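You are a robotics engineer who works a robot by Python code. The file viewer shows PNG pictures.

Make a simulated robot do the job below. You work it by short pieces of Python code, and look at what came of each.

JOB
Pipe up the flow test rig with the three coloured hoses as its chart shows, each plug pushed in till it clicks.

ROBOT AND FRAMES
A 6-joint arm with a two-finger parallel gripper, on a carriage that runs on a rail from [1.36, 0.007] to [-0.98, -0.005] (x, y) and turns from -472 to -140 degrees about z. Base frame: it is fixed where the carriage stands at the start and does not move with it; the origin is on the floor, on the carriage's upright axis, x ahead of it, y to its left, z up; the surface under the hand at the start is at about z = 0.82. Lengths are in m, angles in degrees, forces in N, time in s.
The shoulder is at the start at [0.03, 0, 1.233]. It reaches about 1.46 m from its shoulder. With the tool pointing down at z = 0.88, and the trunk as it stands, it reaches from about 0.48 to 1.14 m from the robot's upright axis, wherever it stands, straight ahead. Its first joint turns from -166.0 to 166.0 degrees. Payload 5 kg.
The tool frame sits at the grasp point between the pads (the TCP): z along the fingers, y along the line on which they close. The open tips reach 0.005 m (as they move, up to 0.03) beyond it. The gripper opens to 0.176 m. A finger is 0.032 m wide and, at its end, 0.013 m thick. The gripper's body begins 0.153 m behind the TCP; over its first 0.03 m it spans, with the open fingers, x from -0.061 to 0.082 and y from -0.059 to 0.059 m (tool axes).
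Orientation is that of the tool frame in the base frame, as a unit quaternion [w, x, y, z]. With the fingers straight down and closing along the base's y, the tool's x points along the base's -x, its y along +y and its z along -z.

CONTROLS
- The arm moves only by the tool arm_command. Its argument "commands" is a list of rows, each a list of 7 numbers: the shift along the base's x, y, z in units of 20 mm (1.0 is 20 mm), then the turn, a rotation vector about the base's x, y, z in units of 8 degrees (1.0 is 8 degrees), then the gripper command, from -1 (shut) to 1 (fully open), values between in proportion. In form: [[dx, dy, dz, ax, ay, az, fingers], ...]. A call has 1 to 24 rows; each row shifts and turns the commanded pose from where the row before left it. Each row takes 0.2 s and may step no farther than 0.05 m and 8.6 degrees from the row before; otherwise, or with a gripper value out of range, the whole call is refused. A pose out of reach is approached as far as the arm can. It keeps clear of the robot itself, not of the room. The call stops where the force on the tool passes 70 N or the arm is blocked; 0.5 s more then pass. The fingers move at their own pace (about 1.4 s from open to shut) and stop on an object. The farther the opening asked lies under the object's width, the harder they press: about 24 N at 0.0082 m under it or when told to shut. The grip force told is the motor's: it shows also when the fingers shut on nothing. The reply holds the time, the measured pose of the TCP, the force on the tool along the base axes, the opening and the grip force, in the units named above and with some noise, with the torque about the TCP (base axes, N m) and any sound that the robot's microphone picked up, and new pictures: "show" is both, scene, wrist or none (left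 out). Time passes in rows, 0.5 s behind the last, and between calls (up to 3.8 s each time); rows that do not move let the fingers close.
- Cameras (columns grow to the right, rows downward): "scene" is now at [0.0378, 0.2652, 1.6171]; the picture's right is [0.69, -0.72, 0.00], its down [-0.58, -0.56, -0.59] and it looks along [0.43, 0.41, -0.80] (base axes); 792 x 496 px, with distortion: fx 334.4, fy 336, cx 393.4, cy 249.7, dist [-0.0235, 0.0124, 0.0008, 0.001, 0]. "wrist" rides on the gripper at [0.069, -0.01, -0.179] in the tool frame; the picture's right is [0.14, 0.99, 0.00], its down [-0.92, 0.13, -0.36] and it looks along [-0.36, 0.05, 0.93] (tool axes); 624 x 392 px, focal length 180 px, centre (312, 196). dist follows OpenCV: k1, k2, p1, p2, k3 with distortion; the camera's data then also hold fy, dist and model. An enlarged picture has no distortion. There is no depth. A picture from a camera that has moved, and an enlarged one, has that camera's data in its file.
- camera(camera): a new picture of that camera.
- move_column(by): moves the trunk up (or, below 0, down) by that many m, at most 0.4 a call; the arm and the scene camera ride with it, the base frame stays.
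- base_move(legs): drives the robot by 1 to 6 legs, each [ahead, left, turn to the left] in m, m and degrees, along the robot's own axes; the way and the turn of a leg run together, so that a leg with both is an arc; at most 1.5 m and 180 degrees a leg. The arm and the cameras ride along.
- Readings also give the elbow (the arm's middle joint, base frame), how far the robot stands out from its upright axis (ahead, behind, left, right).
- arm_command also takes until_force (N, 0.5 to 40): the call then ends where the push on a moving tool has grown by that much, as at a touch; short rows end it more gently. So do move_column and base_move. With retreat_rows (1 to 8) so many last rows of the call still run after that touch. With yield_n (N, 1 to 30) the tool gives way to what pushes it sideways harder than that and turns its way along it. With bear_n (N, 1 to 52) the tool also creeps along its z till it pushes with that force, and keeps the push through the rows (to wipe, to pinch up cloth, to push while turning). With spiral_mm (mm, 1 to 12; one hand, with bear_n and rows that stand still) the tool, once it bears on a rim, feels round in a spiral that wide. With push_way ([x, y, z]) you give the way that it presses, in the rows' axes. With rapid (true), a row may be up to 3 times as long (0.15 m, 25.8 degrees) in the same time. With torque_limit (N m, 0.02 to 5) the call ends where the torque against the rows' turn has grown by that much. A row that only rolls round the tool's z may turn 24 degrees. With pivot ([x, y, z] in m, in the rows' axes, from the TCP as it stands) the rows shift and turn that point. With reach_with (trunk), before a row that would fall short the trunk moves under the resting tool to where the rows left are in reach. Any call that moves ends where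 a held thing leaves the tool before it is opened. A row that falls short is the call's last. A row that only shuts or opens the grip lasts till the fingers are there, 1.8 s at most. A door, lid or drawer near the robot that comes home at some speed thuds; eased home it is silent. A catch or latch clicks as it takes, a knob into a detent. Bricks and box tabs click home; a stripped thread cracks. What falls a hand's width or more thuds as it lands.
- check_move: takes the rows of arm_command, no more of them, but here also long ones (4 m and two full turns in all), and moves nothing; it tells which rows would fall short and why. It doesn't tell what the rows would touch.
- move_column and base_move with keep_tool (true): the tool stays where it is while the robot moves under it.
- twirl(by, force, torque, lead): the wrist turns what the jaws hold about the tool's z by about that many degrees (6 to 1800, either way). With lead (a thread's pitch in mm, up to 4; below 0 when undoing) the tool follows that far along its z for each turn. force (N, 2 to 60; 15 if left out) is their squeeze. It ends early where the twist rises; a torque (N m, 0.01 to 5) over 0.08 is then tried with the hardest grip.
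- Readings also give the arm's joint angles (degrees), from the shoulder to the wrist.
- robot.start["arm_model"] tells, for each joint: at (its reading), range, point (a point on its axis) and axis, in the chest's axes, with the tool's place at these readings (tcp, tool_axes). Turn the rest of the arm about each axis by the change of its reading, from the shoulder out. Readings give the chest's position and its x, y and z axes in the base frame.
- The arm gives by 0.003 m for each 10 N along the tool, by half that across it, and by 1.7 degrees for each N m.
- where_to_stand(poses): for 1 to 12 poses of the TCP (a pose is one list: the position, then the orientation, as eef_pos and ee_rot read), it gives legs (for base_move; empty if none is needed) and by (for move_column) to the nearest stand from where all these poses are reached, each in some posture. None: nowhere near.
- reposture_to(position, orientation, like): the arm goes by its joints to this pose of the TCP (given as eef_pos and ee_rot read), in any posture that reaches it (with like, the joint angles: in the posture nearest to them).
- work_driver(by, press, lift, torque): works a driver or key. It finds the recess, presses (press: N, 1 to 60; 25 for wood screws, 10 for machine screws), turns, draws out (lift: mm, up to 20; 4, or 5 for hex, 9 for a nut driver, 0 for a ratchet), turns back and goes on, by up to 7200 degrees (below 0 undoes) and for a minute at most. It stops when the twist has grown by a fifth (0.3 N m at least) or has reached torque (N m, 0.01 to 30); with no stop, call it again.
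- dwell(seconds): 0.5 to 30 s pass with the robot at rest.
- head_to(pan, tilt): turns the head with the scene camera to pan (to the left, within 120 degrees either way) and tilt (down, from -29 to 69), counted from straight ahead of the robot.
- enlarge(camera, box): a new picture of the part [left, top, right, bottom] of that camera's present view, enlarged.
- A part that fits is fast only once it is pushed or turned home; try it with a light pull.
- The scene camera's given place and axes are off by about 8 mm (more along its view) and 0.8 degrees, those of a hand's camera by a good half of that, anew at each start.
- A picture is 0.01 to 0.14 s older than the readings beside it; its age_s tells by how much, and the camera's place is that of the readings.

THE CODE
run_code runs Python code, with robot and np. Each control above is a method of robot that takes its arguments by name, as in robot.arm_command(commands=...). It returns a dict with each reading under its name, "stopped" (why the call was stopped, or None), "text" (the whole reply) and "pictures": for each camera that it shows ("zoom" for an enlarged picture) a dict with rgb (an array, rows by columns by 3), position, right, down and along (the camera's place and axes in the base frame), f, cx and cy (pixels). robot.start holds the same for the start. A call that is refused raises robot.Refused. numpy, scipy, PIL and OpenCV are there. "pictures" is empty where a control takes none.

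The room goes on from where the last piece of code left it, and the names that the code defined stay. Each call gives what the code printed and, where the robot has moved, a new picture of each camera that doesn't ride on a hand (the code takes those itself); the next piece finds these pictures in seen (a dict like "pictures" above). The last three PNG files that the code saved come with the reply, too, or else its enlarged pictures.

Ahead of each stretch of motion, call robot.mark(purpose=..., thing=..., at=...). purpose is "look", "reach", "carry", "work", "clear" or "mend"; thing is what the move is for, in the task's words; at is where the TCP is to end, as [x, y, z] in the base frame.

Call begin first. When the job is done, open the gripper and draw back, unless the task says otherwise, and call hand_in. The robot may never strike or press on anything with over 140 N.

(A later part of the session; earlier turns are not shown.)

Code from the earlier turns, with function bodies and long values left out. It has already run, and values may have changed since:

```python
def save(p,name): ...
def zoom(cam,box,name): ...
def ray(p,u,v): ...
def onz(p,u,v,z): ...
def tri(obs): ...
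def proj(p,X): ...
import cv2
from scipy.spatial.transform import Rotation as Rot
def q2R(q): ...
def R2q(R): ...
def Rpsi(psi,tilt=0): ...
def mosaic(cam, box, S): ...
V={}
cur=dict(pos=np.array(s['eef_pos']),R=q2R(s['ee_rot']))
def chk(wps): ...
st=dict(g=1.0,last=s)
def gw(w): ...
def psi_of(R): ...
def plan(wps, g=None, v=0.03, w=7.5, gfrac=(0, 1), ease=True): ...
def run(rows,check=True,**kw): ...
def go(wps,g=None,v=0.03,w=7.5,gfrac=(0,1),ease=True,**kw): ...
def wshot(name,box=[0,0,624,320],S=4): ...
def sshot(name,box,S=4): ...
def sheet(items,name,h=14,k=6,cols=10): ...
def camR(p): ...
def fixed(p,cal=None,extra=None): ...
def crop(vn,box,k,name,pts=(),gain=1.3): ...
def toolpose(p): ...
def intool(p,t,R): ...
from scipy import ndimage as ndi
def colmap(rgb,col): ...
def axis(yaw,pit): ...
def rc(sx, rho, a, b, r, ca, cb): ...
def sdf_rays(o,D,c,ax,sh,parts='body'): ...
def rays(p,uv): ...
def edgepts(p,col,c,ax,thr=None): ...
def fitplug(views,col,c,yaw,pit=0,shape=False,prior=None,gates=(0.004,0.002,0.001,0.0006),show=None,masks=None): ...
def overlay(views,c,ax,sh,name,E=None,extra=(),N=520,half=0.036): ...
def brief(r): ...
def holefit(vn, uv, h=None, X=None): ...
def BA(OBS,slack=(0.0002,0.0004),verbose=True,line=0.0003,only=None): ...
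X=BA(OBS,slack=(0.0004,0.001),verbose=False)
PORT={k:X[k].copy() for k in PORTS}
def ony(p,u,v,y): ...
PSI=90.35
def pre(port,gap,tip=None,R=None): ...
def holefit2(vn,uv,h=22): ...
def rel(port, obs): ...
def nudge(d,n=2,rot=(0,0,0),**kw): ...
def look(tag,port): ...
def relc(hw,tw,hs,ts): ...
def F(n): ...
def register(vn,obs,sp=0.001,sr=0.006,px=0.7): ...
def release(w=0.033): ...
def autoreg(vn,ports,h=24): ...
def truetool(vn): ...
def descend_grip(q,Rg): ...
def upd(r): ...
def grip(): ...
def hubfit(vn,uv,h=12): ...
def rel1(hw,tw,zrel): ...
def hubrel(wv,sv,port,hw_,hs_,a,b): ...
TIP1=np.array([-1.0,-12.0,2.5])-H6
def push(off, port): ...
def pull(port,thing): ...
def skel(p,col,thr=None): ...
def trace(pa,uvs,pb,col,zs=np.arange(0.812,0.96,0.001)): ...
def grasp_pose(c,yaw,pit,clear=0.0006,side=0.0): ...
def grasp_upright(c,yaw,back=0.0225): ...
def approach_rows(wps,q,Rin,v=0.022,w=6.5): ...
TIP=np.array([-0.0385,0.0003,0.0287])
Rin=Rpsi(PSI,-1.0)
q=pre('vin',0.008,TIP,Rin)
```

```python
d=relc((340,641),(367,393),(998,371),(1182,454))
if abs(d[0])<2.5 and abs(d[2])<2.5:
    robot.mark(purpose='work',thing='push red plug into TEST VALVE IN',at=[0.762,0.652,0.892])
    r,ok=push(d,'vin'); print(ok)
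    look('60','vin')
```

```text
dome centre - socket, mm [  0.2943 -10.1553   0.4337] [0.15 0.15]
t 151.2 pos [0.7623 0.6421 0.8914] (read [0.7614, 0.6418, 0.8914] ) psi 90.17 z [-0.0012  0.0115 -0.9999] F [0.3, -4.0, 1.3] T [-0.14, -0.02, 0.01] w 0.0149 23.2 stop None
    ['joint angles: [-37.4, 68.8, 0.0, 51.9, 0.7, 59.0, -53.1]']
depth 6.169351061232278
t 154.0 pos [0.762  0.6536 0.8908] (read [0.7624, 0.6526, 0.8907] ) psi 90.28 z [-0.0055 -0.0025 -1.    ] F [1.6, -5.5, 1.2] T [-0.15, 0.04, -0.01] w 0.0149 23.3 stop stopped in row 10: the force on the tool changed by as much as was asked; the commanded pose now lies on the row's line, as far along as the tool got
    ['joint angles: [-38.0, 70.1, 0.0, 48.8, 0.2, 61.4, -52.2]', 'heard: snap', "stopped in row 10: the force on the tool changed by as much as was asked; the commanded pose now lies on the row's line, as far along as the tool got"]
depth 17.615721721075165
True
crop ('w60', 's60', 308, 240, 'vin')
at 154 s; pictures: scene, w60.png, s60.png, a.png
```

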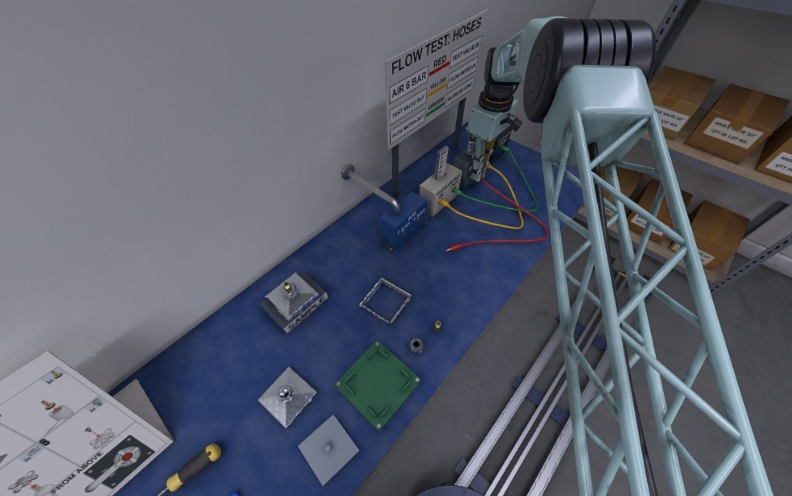

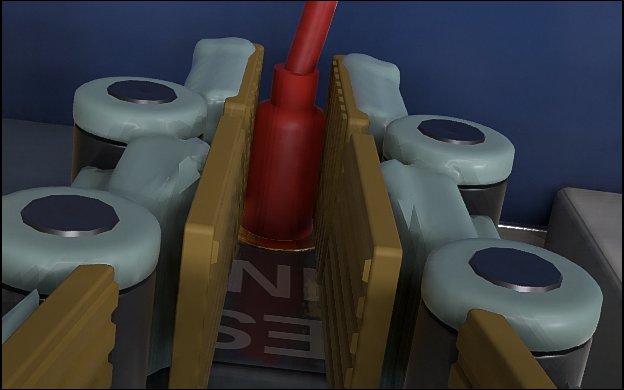

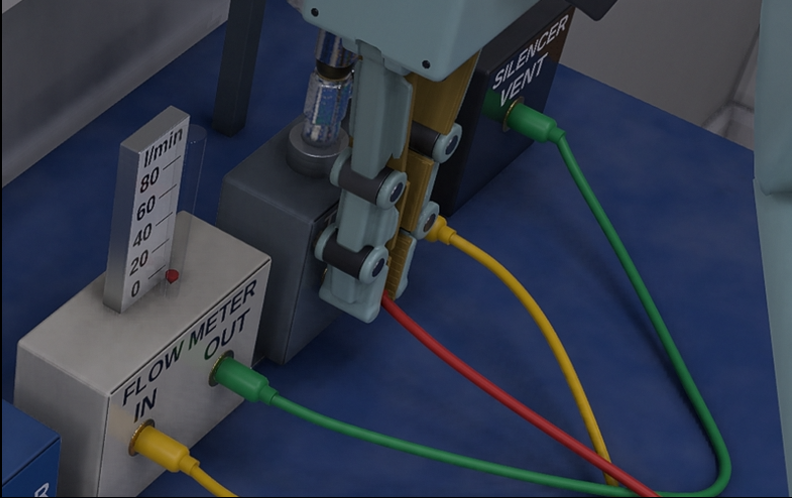

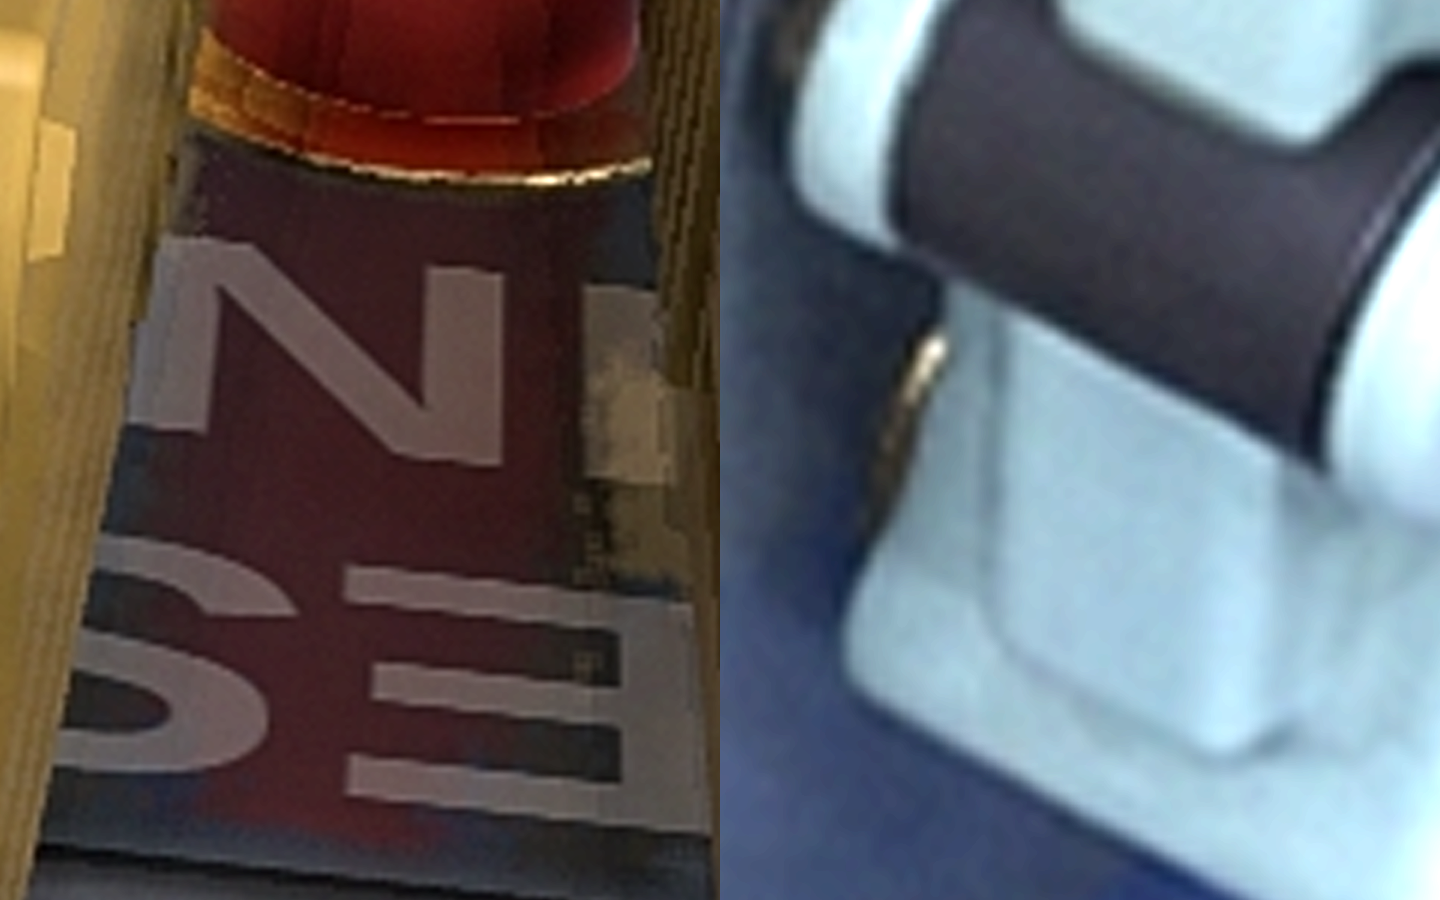

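```python
r=pull('vin','light pull on red plug in TEST VALVE IN')
wshot('w61c',[260,165,364,230],6)
wshot('w61',[312,40,624,260],4); sshot('s61',[390,190,522,273],6)
```

```text
t 155.3 pos [0.762  0.6532 0.8904] (read [0.762, 0.6523, 0.8904] ) psi 89.91 z [ 0.003   0.0114 -0.9999] F [4.3, 5.1, -3.1] T [-0.02, -0.1, -0.09] w 0.0149 23.9 stop None
    ['mean force: [4.53, 4.27, -4.17]', 'joint angles: [-37.9, 69.4, 0.0, 50.4, 0.4, 59.7, -52.1]']
at 155 s; pictures: scene, w61c.png, w61.png, s61.png
```

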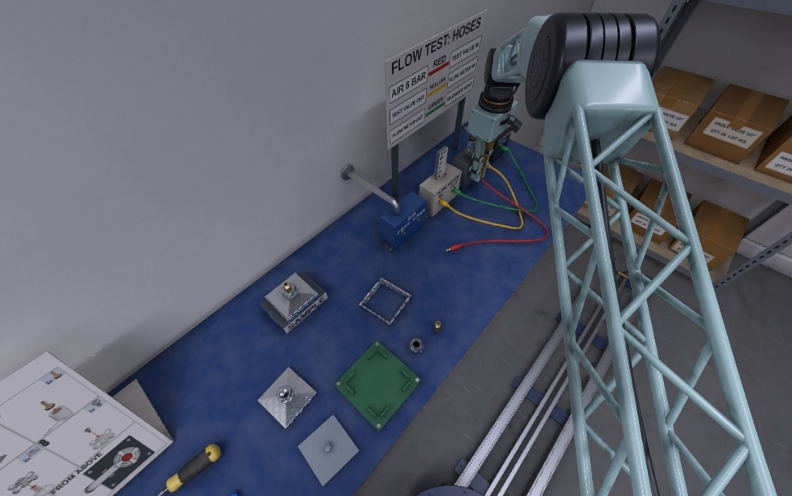

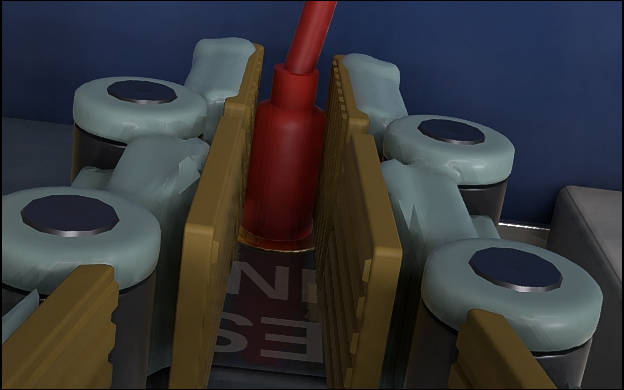

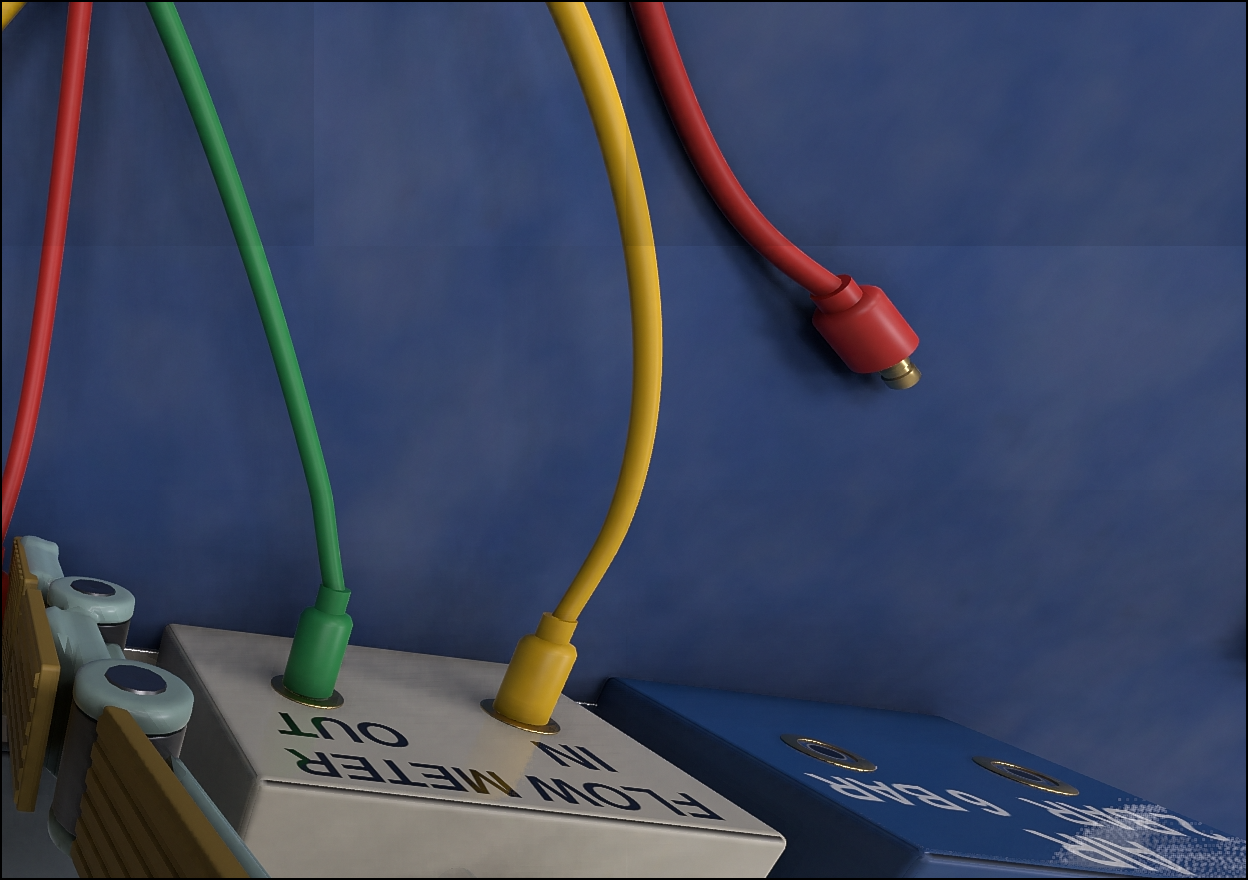

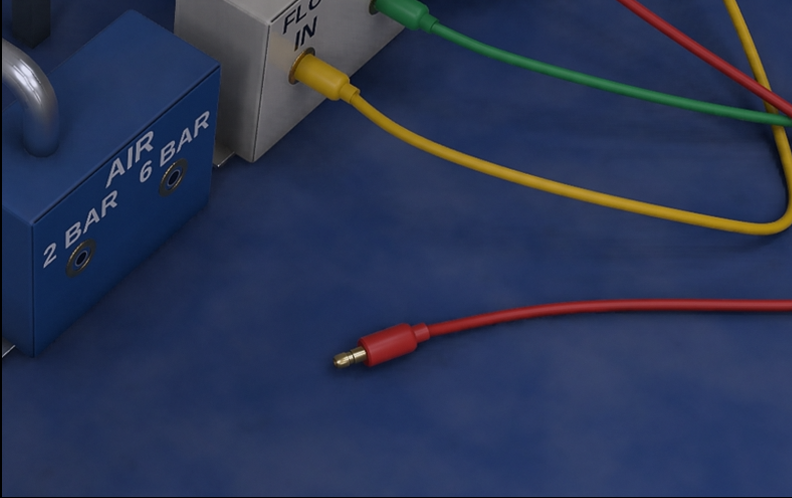

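```python
register('w61',[(PORT[k],holefit('w61',uv,h)) for k,uv,h in (('6bar',(828,753),30),('2bar',(1025,775),30))])
register('s61',[(PORT[k],holefit('s61',uv,h)) for k,uv,h in (('6bar',(174,177),10),('2bar',(81,258),10))],sp=0.001,sr=0.001)
c=onz(F('s61'),364,353,0.8215); print(c)
orr=fitplug([F('s61'),F('w61')],'r',c,150,-5,show='a.png')
```

```text
w61 shift mm [ 0.25  0.26 -0.04] deg [-0.1  -0.08  0.07] res [ 0.2  0.1 -0.2 -0.1]
s61 shift mm [ 0.08  0.11 -0.03] deg [-0.  0. -0.] res [-0.  -0.2  0.   0.3]
[0.4852 0.5506 0.8215]
c [0.4853 0.551  0.8213] yaw 153.3 pit -3.5 n [132, 149] rms mm 0.095 bias [-0.1167  0.0019]
at 155 s; pictures: a.png
```

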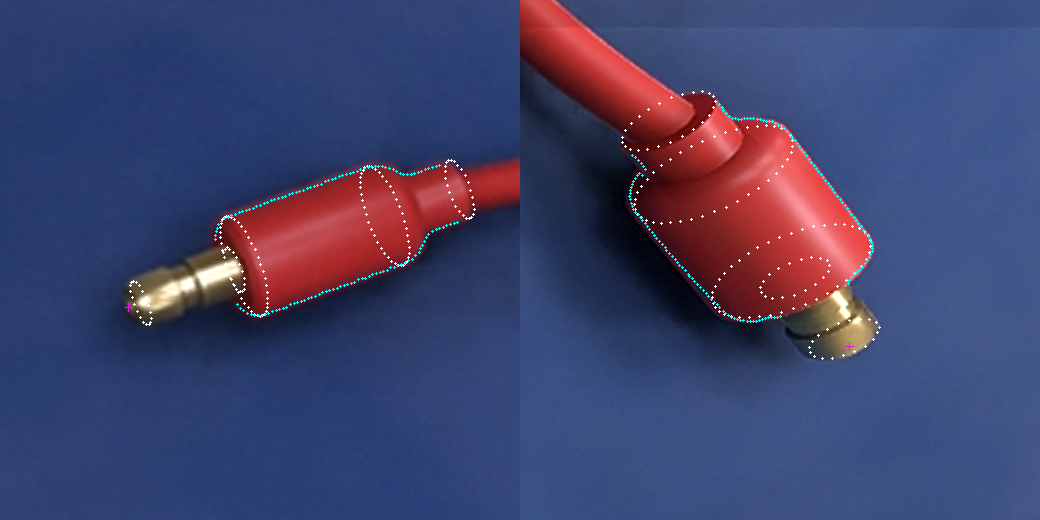

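```python
q,Rg,zt=grasp_pose(*orr[:3]); print(q,zt)
robot.mark(purpose='clear',thing='red plug in TEST VALVE IN',at=[0.757,0.636,0.925])
r=run(release(0.03),check=False)
cur['pos']=cur['pos']+[-0.001,-0.003,0]; cur['R']=Rin.copy()
robot.mark(purpose='reach',thing='red hose, second plug',at=[float(x) for x in q])
up=q-Rg[:,2]*0.05
r=go([([0.756,0.634,0.926],Rpsi(91,-0.8)),([0.62,0.583,0.942],Rpsi(123,1.5)),(up,Rg)],v=0.028,w=7)
wshot('w62',[60,40,480,300],4); sshot('s62',[385,170,517,273],6)
```

```text
[0.5031 0.5425 0.8505] 0.02798016622321353
t 156.3 pos [0.7621 0.6532 0.8905] (read [0.7621, 0.6523, 0.8904] ) psi 89.91 z [ 0.0023  0.0101 -0.9999] F [0.4, 0.0, 0.5] T [0.03, -0.03, -0.01] w 0.0294 0.1 stop None
    ['mean force: [0.19, 0.27, -0.24]', 'joint angles: [-38.0, 69.5, 0.0, 50.2, 0.4, 59.9, -52.0]']
t 159.3 pos [0.5005 0.5454 0.9018] (read [0.5007, 0.5453, 0.9024] ) psi 153.04 z [ 0.0626 -0.026  -0.9977] F [0.6, -0.1, 0.6] T [-0.04, 0.0, 0.0] w 0.0294 0.1 stop None
    ['joint angles: [-45.2, 48.8, 0.0, 102.9, -8.1, 27.1, -100.7]']
at 159 s; pictures: scene, w62.png, s62.png
```

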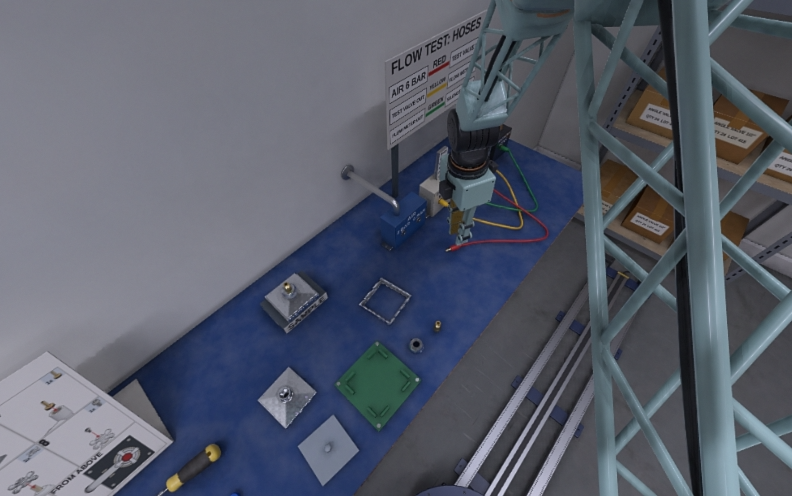

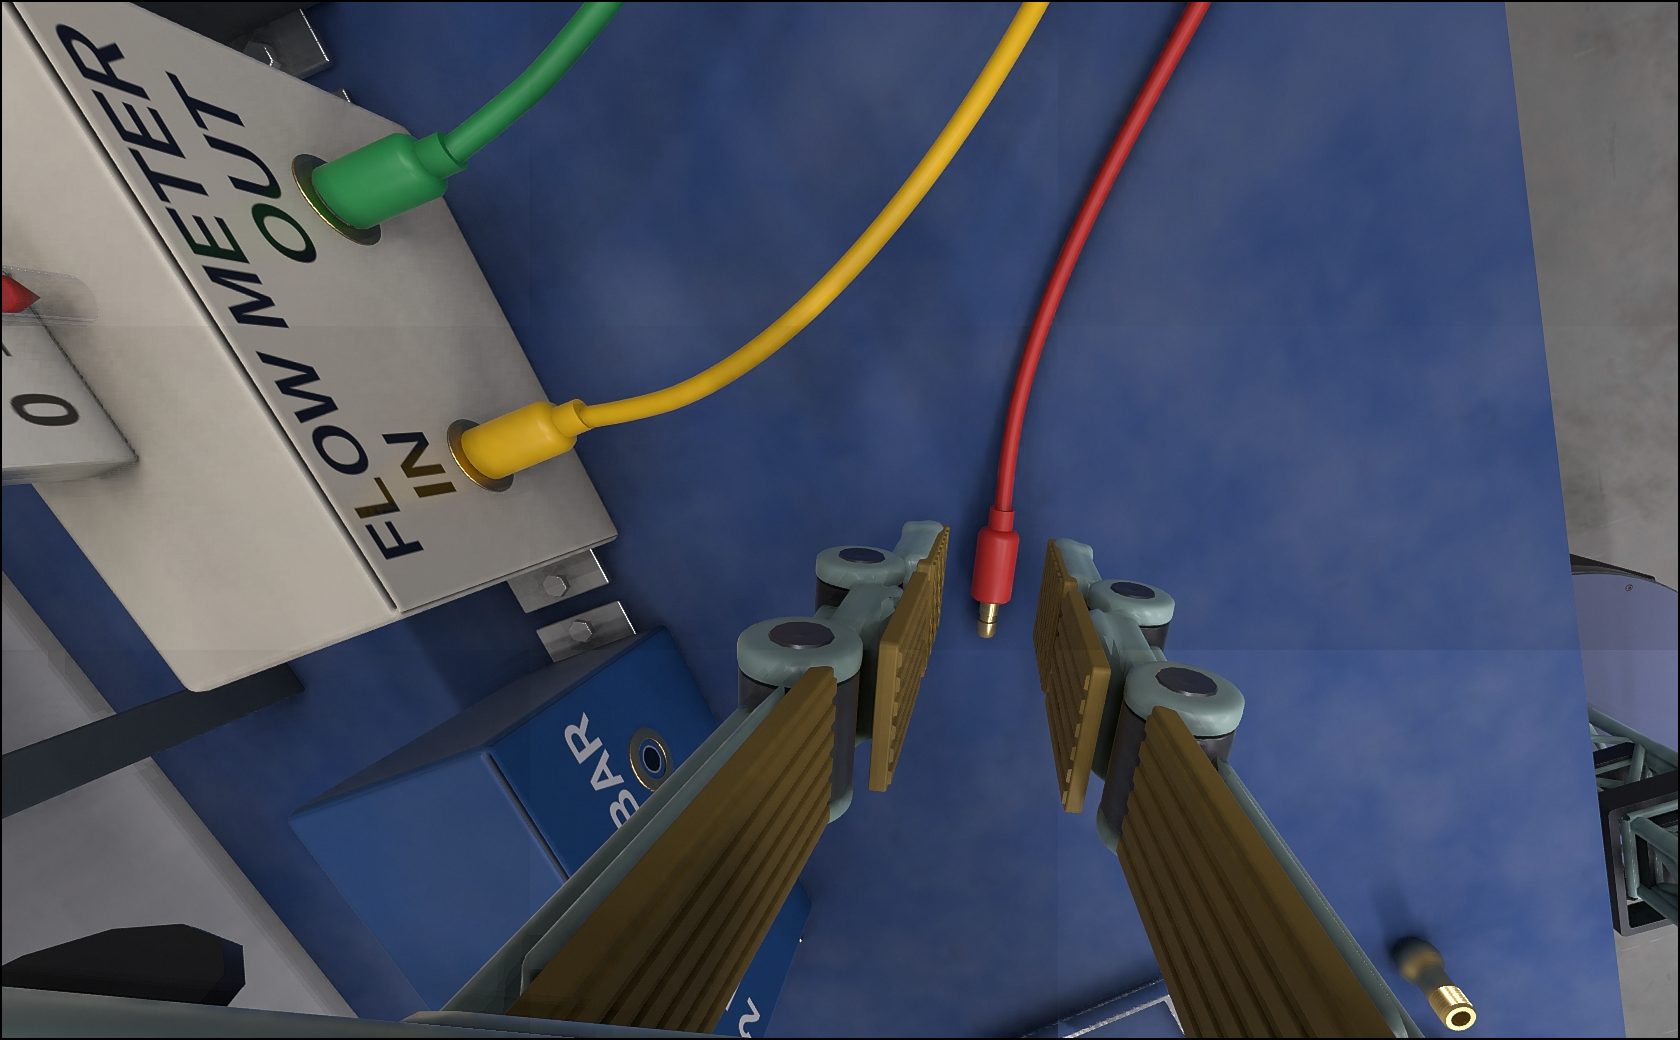

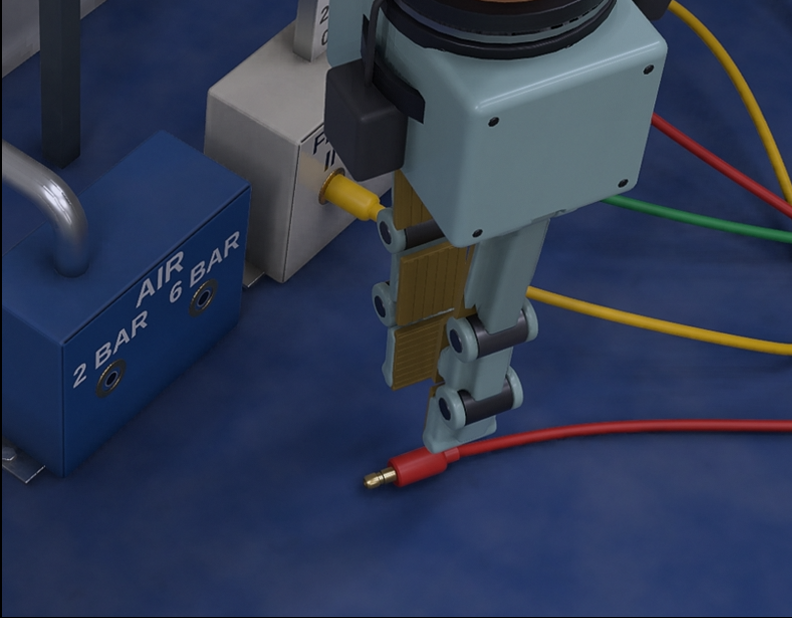

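```python
register('s62',[(PORT[k],holefit('s62',uv,h)) for k,uv,h in (('6bar',(204,297),10),('2bar',(111,378),10))],sp=0.001,sr=0.001)
register('w62',[(PORT['6bar'],holefit('w62',(651,759),20)),(X['nip'],(1459,1018)),(orr[0]+axis(*np.radians(orr[1:3]))*0.0128,(987,629.5))],sp=0.0015)
orr=fitplug([F('s62'),F('w62'),F('w61')],'r',*orr[:3],show='a.png')
t,R=truetool('w62'); print(t,cur['pos'],R.T@(orr[0]-t))
q,Rg,zt=grasp_pose(*orr[:3]); print(q,zt)
assert np.linalg.norm(t-cur['pos'])<0.004
cur['pos']=(t*2+cur['pos'])/3; cur['R']=Rot.from_matrix([cur['R'],R,Rg]).mean().as_matrix()
r=descend_grip(q,Rg)
wshot('w63',[260,165,364,230],6)
```

```text
s62 shift mm [ 0.04  0.02 -0.03] deg [ 0.  0. -0.] res [-0.  -0.2  0.   0.2]
w62 shift mm [-0.18  0.17  0.29] deg [-0.06  0.13 -0.19] res [ 0.3  0.2 -0.   0.2 -0.3 -0.4]
c [0.4854 0.5511 0.8212] yaw 153.7 pit -4.1 n [106, 188, 150] rms mm 0.188 bias [-0.0284 -0.0056  0.025 ] 
[0.4999 0.5454 0.901 ] [0.5005 0.5454 0.9018] [-0.0209  0.0017  0.0786]
[0.503  0.5429 0.8506] 0.028014575621804025
t 160.6 pos [0.5039 0.541  0.8587] (read [0.5051, 0.5406, 0.8597] ) psi 153.50 z [ 0.0563 -0.0295 -0.998 ] F [0.0, -0.5, -0.2] T [0.04, -0.04, -0.02] w 0.0294 0.1 stop None
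    ['joint angles: [-44.7, 52.0, 0.0, 102.5, -8.3, 24.7, -101.2]']
t 162.8 pos [0.5034 0.5407 0.8505] (read [0.5038, 0.5399, 0.8505] ) psi 153.53 z [ 0.0564 -0.0297 -0.998 ] F [-0.6, 0.8, 0.7] T [0.01, -0.02, 0.01] w 0.0292 0.2 stop stopped in row 8: the force on the tool changed by as much as was asked; the commanded pose now lies on the row's line, as far along as the tool got
    ['joint angles: [-44.7, 52.7, 0.0, 102.5, -8.6, 23.9, -100.9]', "stopped in row 8: the force on the tool changed by as much as was asked; the commanded pose now lies on the row's line, as far along as the tool got"]
at 163 s; pictures: scene, a.png, w63.png
```

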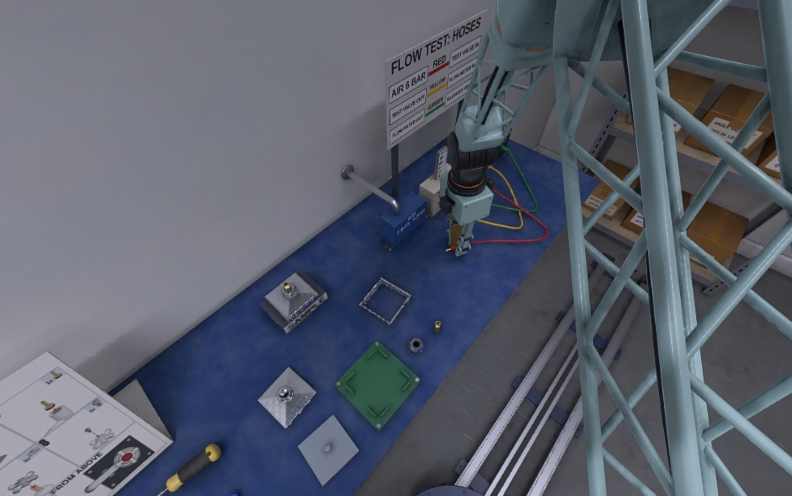

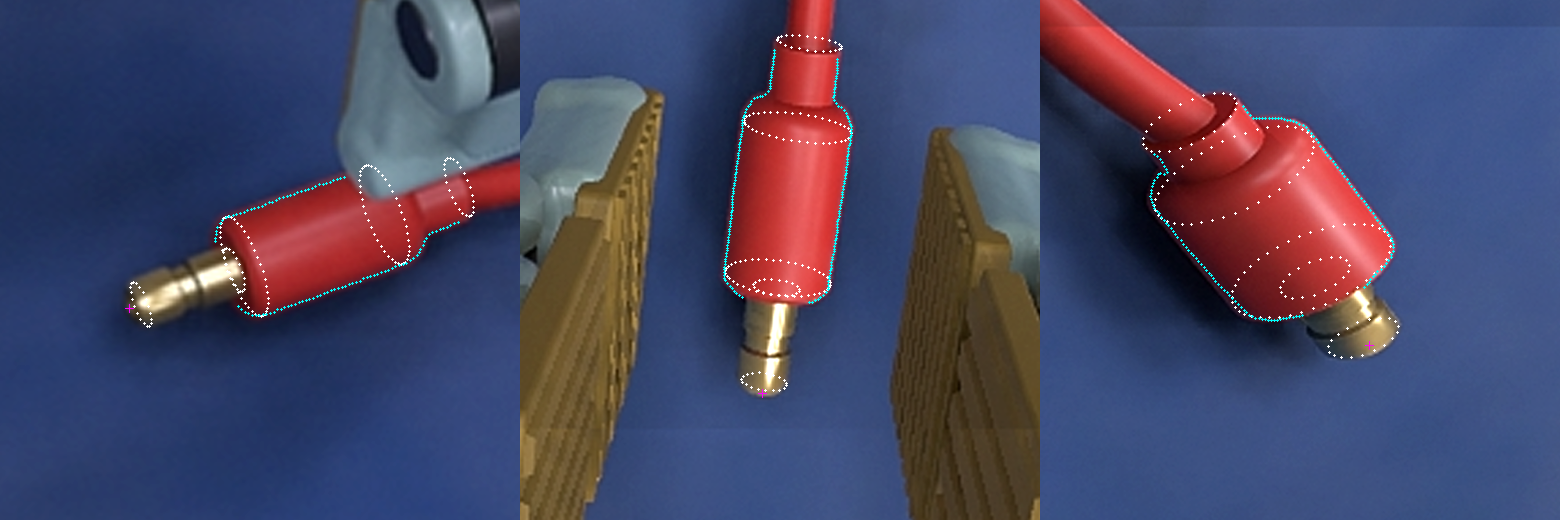

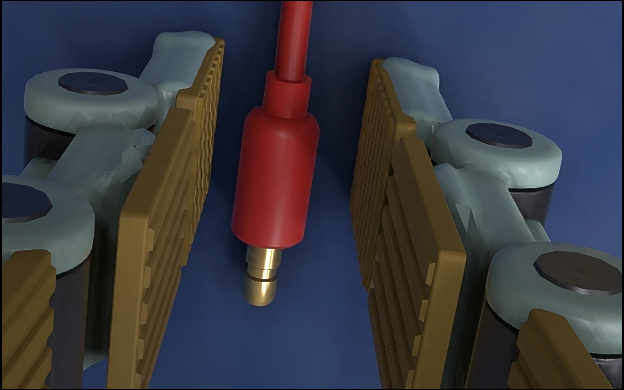

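```python
r=grip()
wshot('w64',[260,165,364,230],6); sshot('s64',[390,200,522,283],6)
assert 0.013<r['width']<0.0165
TIP=np.array([-0.0392,0.0003,0.0281]); Rin=Rpsi(PSI,-0.4)
q=pre('6bar',0.008,TIP,Rin); print(q)
robot.mark(purpose='carry',thing='red hose plug to AIR 6 BAR',at=[float(q[0]),float(q[1])+0.024,float(q[2])])
r=run(approach_rows([([0.499,0.549,0.880],Rpsi(144,2.5)),([0.485,0.585,0.893],Rpsi(106,0.3))],q,Rin))
look('65','6bar')
```

```text
t 163.7 pos [0.5034 0.5407 0.8505] (read [0.5038, 0.5399, 0.8505] ) psi 153.53 z [ 0.0567 -0.0286 -0.998 ] F [0.4, 0.3, -0.2] T [0.02, 0.0, 0.0] w 0.0147 23.8 stop None
    ['joint angles: [-44.7, 52.7, 0.0, 102.5, -8.6, 23.9, -100.9]']
[0.4808 0.6255 0.8919]
t 166.9 pos [0.4815 0.6256 0.8911] (read [0.4812, 0.6256, 0.8909] ) psi 90.50 z [-0.0006  0.0051 -1.    ] F [0.4, -0.3, -1.0] T [0.01, 0.01, 0.06] w 0.0147 23.8 stop None
    ['joint angles: [-48.4, 52.1, 0.0, 95.2, 0.5, 32.5, -42.4]']
crop ('w65', 's65', 311, 243, '6bar')
at 167 s; pictures: scene, w65.png, s65.png, a.png
```

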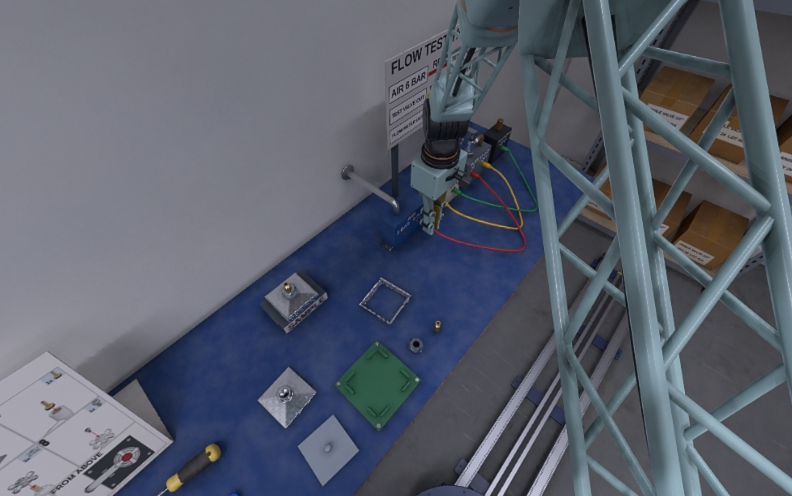

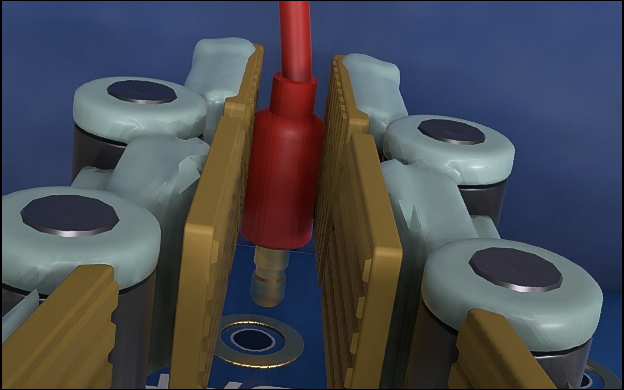

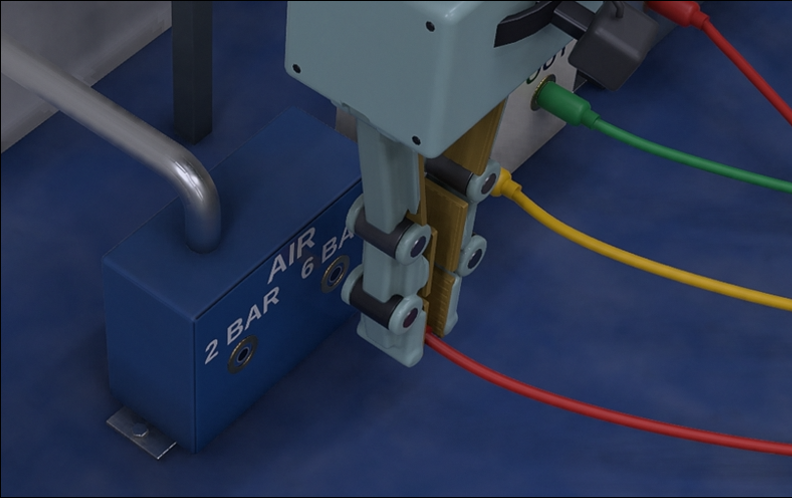

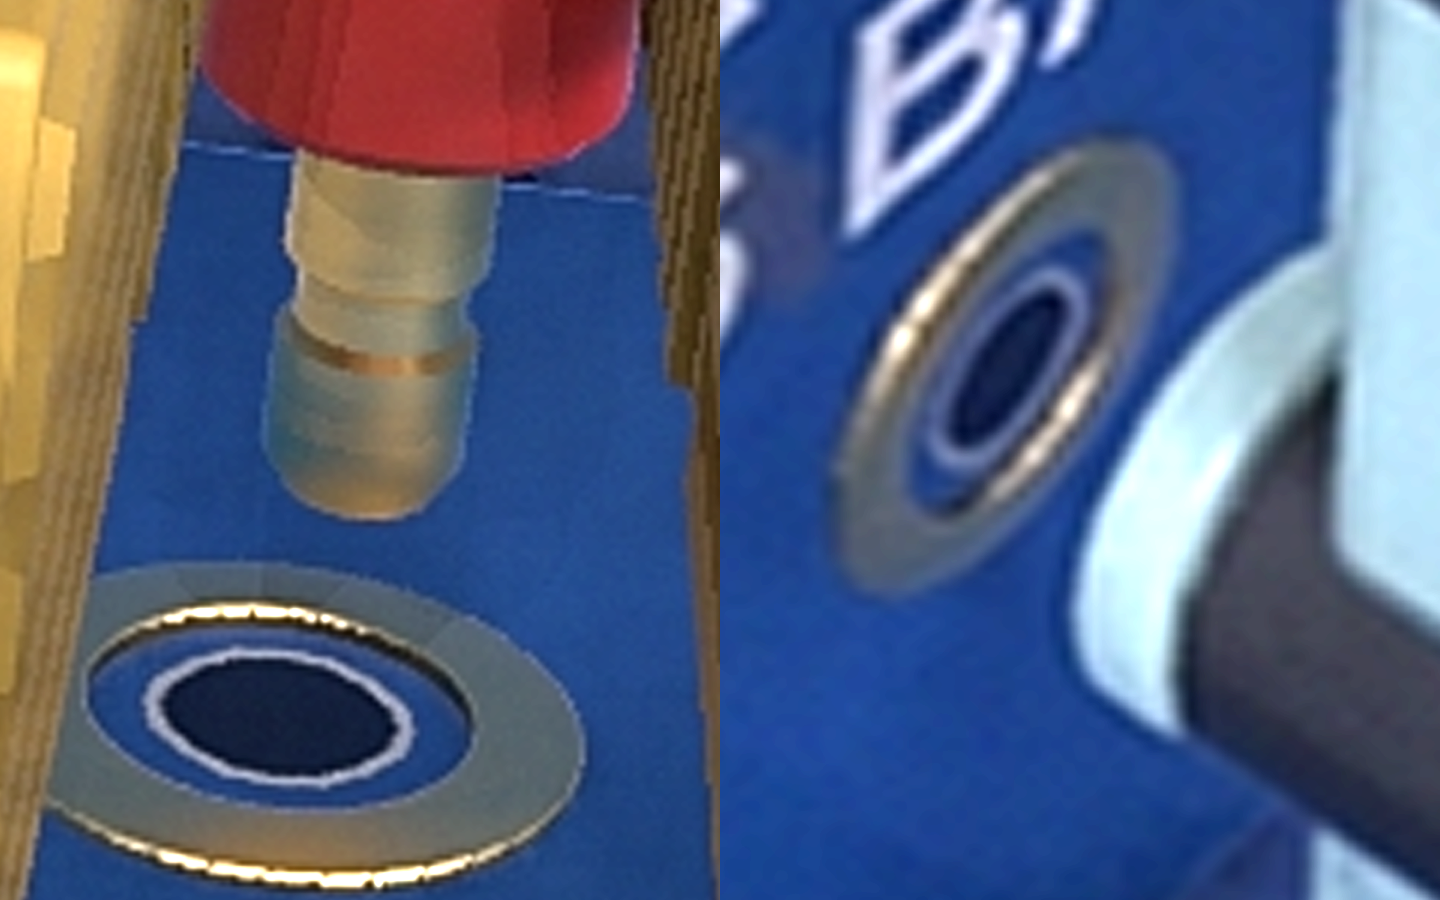

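```python
def hubc(vn,uv,h=14):
    u,v=map(int,uv); im=V[vn]['rgb'][v-h:v+h+1,u-h:u+h+1].astype(np.float32)
    G=cv2.resize(im[...,1],None,fx=4,fy=4,interpolation=cv2.INTER_CUBIC); lab,n=ndi.label(G<(np.percentile(G,5)+np.percentile(G,70))/2)
    sub=lab[4*h-12:4*h+16,4*h-12:4*h+16]; k=np.bincount(sub[sub>0]).argmax()
    pts=np.argwhere(lab==k)[:,::-1]; hull=cv2.convexHull(pts.astype(np.int32)); M=cv2.moments(hull)
    return np.array([(M['m10']/M['m00']+.5)/4-.5+u-h,(M['m01']/M['m00']+.5)/4-.5+v-h])
a,b=hubc('s65',(410,317)),hubc('s65',(474,259)); print(a,b,hubc('s16',(405,311)),hubc('s16',(470,252)))
sheet([('a','s65',a),('b','s65',b)],'sheet.png',h=20,k=8,cols=2)
H=hubrel('w65','s65','6bar',(206+279/6,220+717/6),(311+(1010-720)/12,243+368/12),a,b)
e=H+TIP1+[0,1.5,-0.6]; print(e, rel1((279,717),(366,424),e[2]))
```

```text
[410.0976 317.5967] [474.6457 258.6161] [405.112 311.677] [469.8167 252.1616]
[-25.187  -64.6046  38.307 ] [ 25.2649 -63.8346  37.3383]
[ -0.665  -11.9643  -1.1852] [ -1.5922 -11.5148  -1.1852]
at 167 s; pictures: sheet.png
```

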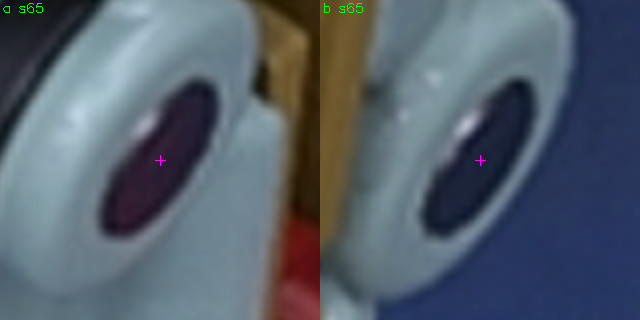

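```python
robot.mark(purpose='work',thing='push red plug into AIR 6 BAR',at=[0.4825,0.650,0.892])
r,ok=push([-1.4,-11.6,-1.0],'6bar'); print(ok)
look('66','6bar')
```

```text
t 169.1 pos [0.4817 0.6413 0.8912] (read [0.4818, 0.6412, 0.8906] ) psi 90.49 z [-0.0016  0.0011 -1.    ] F [1.3, -4.6, -1.5] T [-0.13, -0.01, 0.02] w 0.0147 23.6 stop None
    ['joint angles: [-49.2, 52.9, 0.0, 93.0, 0.1, 34.2, -41.3]']
depth 7.329044669809846
t 171.7 pos [0.4817 0.6531 0.8908] (read [0.4817, 0.6531, 0.8904] ) psi 90.48 z [-0.0051 -0.01   -0.9999] F [2.3, -0.7, -1.1] T [-0.27, 0.01, -0.03] w 0.0144 23.4 stop stopped in row 10: the force on the tool changed by as much as was asked; the commanded pose now lies on the row's line, as far along as the tool got
    ['joint angles: [-49.7, 53.6, 0.0, 91.0, -0.2, 36.1, -40.5]', 'heard: snap', "stopped in row 10: the force on the tool changed by as much as was asked; the commanded pose now lies on the row's line, as far along as the tool got"]
depth 19.14109423208473
True
crop ('w66', 's66', 308, 243, '6bar')
at 172 s; pictures: scene, w66.png, s66.png, a.png
```

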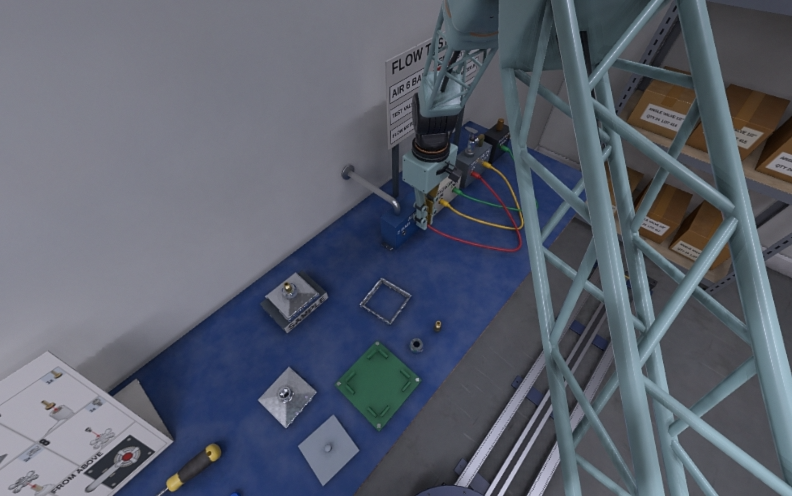

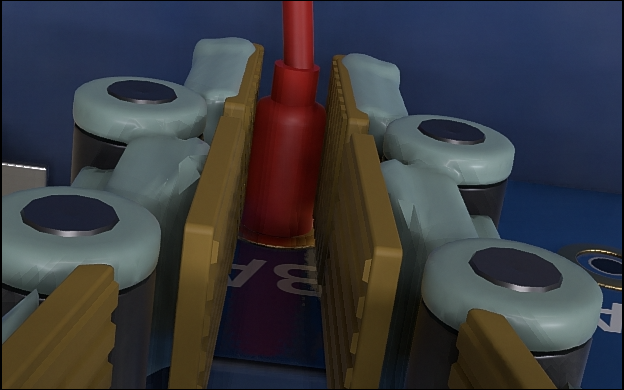

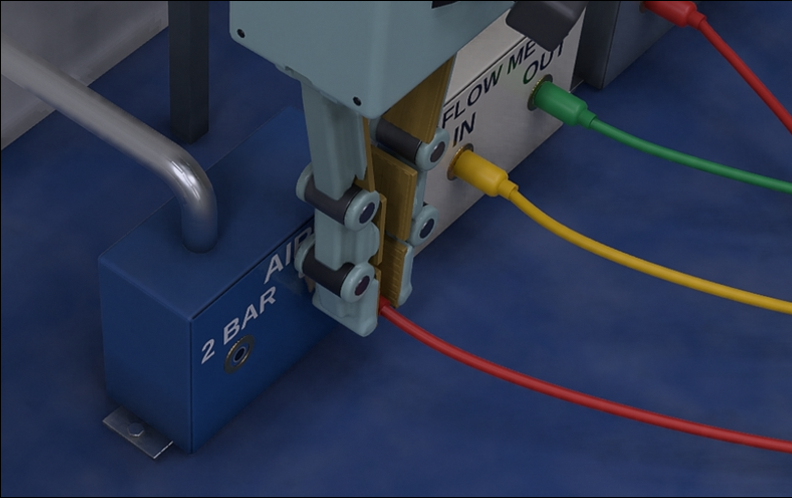

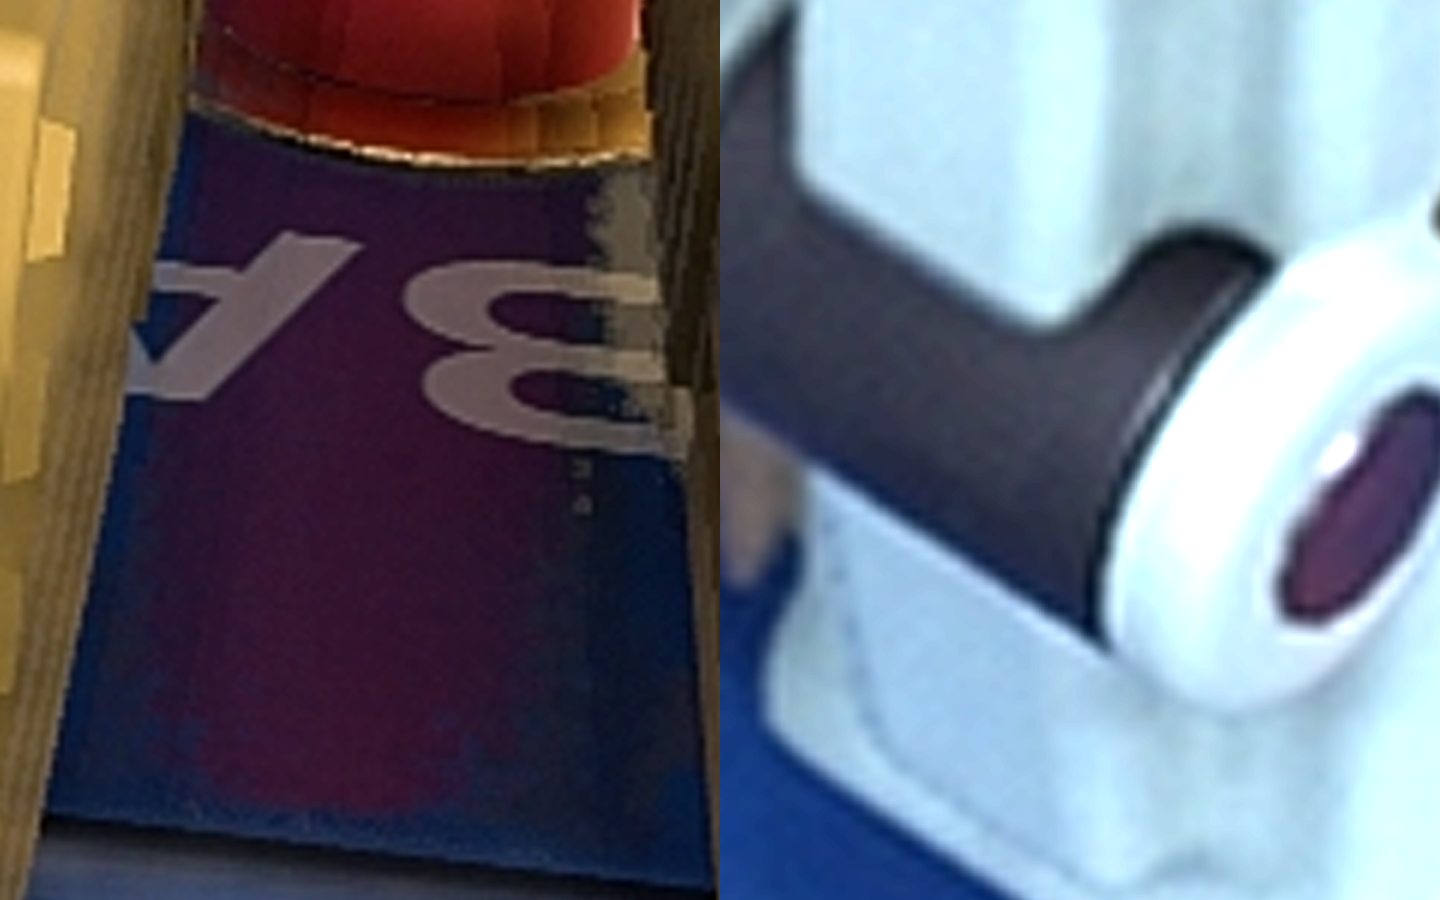

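```python
g=st['g']; p=cur['pos']
robot.mark(purpose='work',thing='light pull on red plug in AIR 6 BAR',at=[float(p[0]),float(p[1])-0.001,float(p[2])])
r=run([[0,-0.04,0,0,0,0,g]]*3+[[0,0,0,0,0,0,g]]*2,check=False,until_force=7)
look('67','6bar')
```

```text
t 172.9 pos [0.4821 0.6526 0.8907] (read [0.4818, 0.6528, 0.8901] ) psi 90.64 z [-0.0036  0.0009 -1.    ] F [-1.5, 2.0, -4.2] T [-0.1, 0.01, 0.09] w 0.0144 23.6 stop stopped in row 3: the force on the tool changed by as much as was asked; the commanded pose now lies on the row's line, as far along as the tool got
    ['joint angles: [-49.6, 53.5, 0.0, 91.5, 0.4, 35.1, -41.2]', "stopped in row 3: the force on the tool changed by as much as was asked; the commanded pose now lies on the row's line, as far along as the tool got"]
crop ('w67', 's67', 312, 243, '6bar')
at 173 s; pictures: scene, w67.png, s67.png, a.png
```

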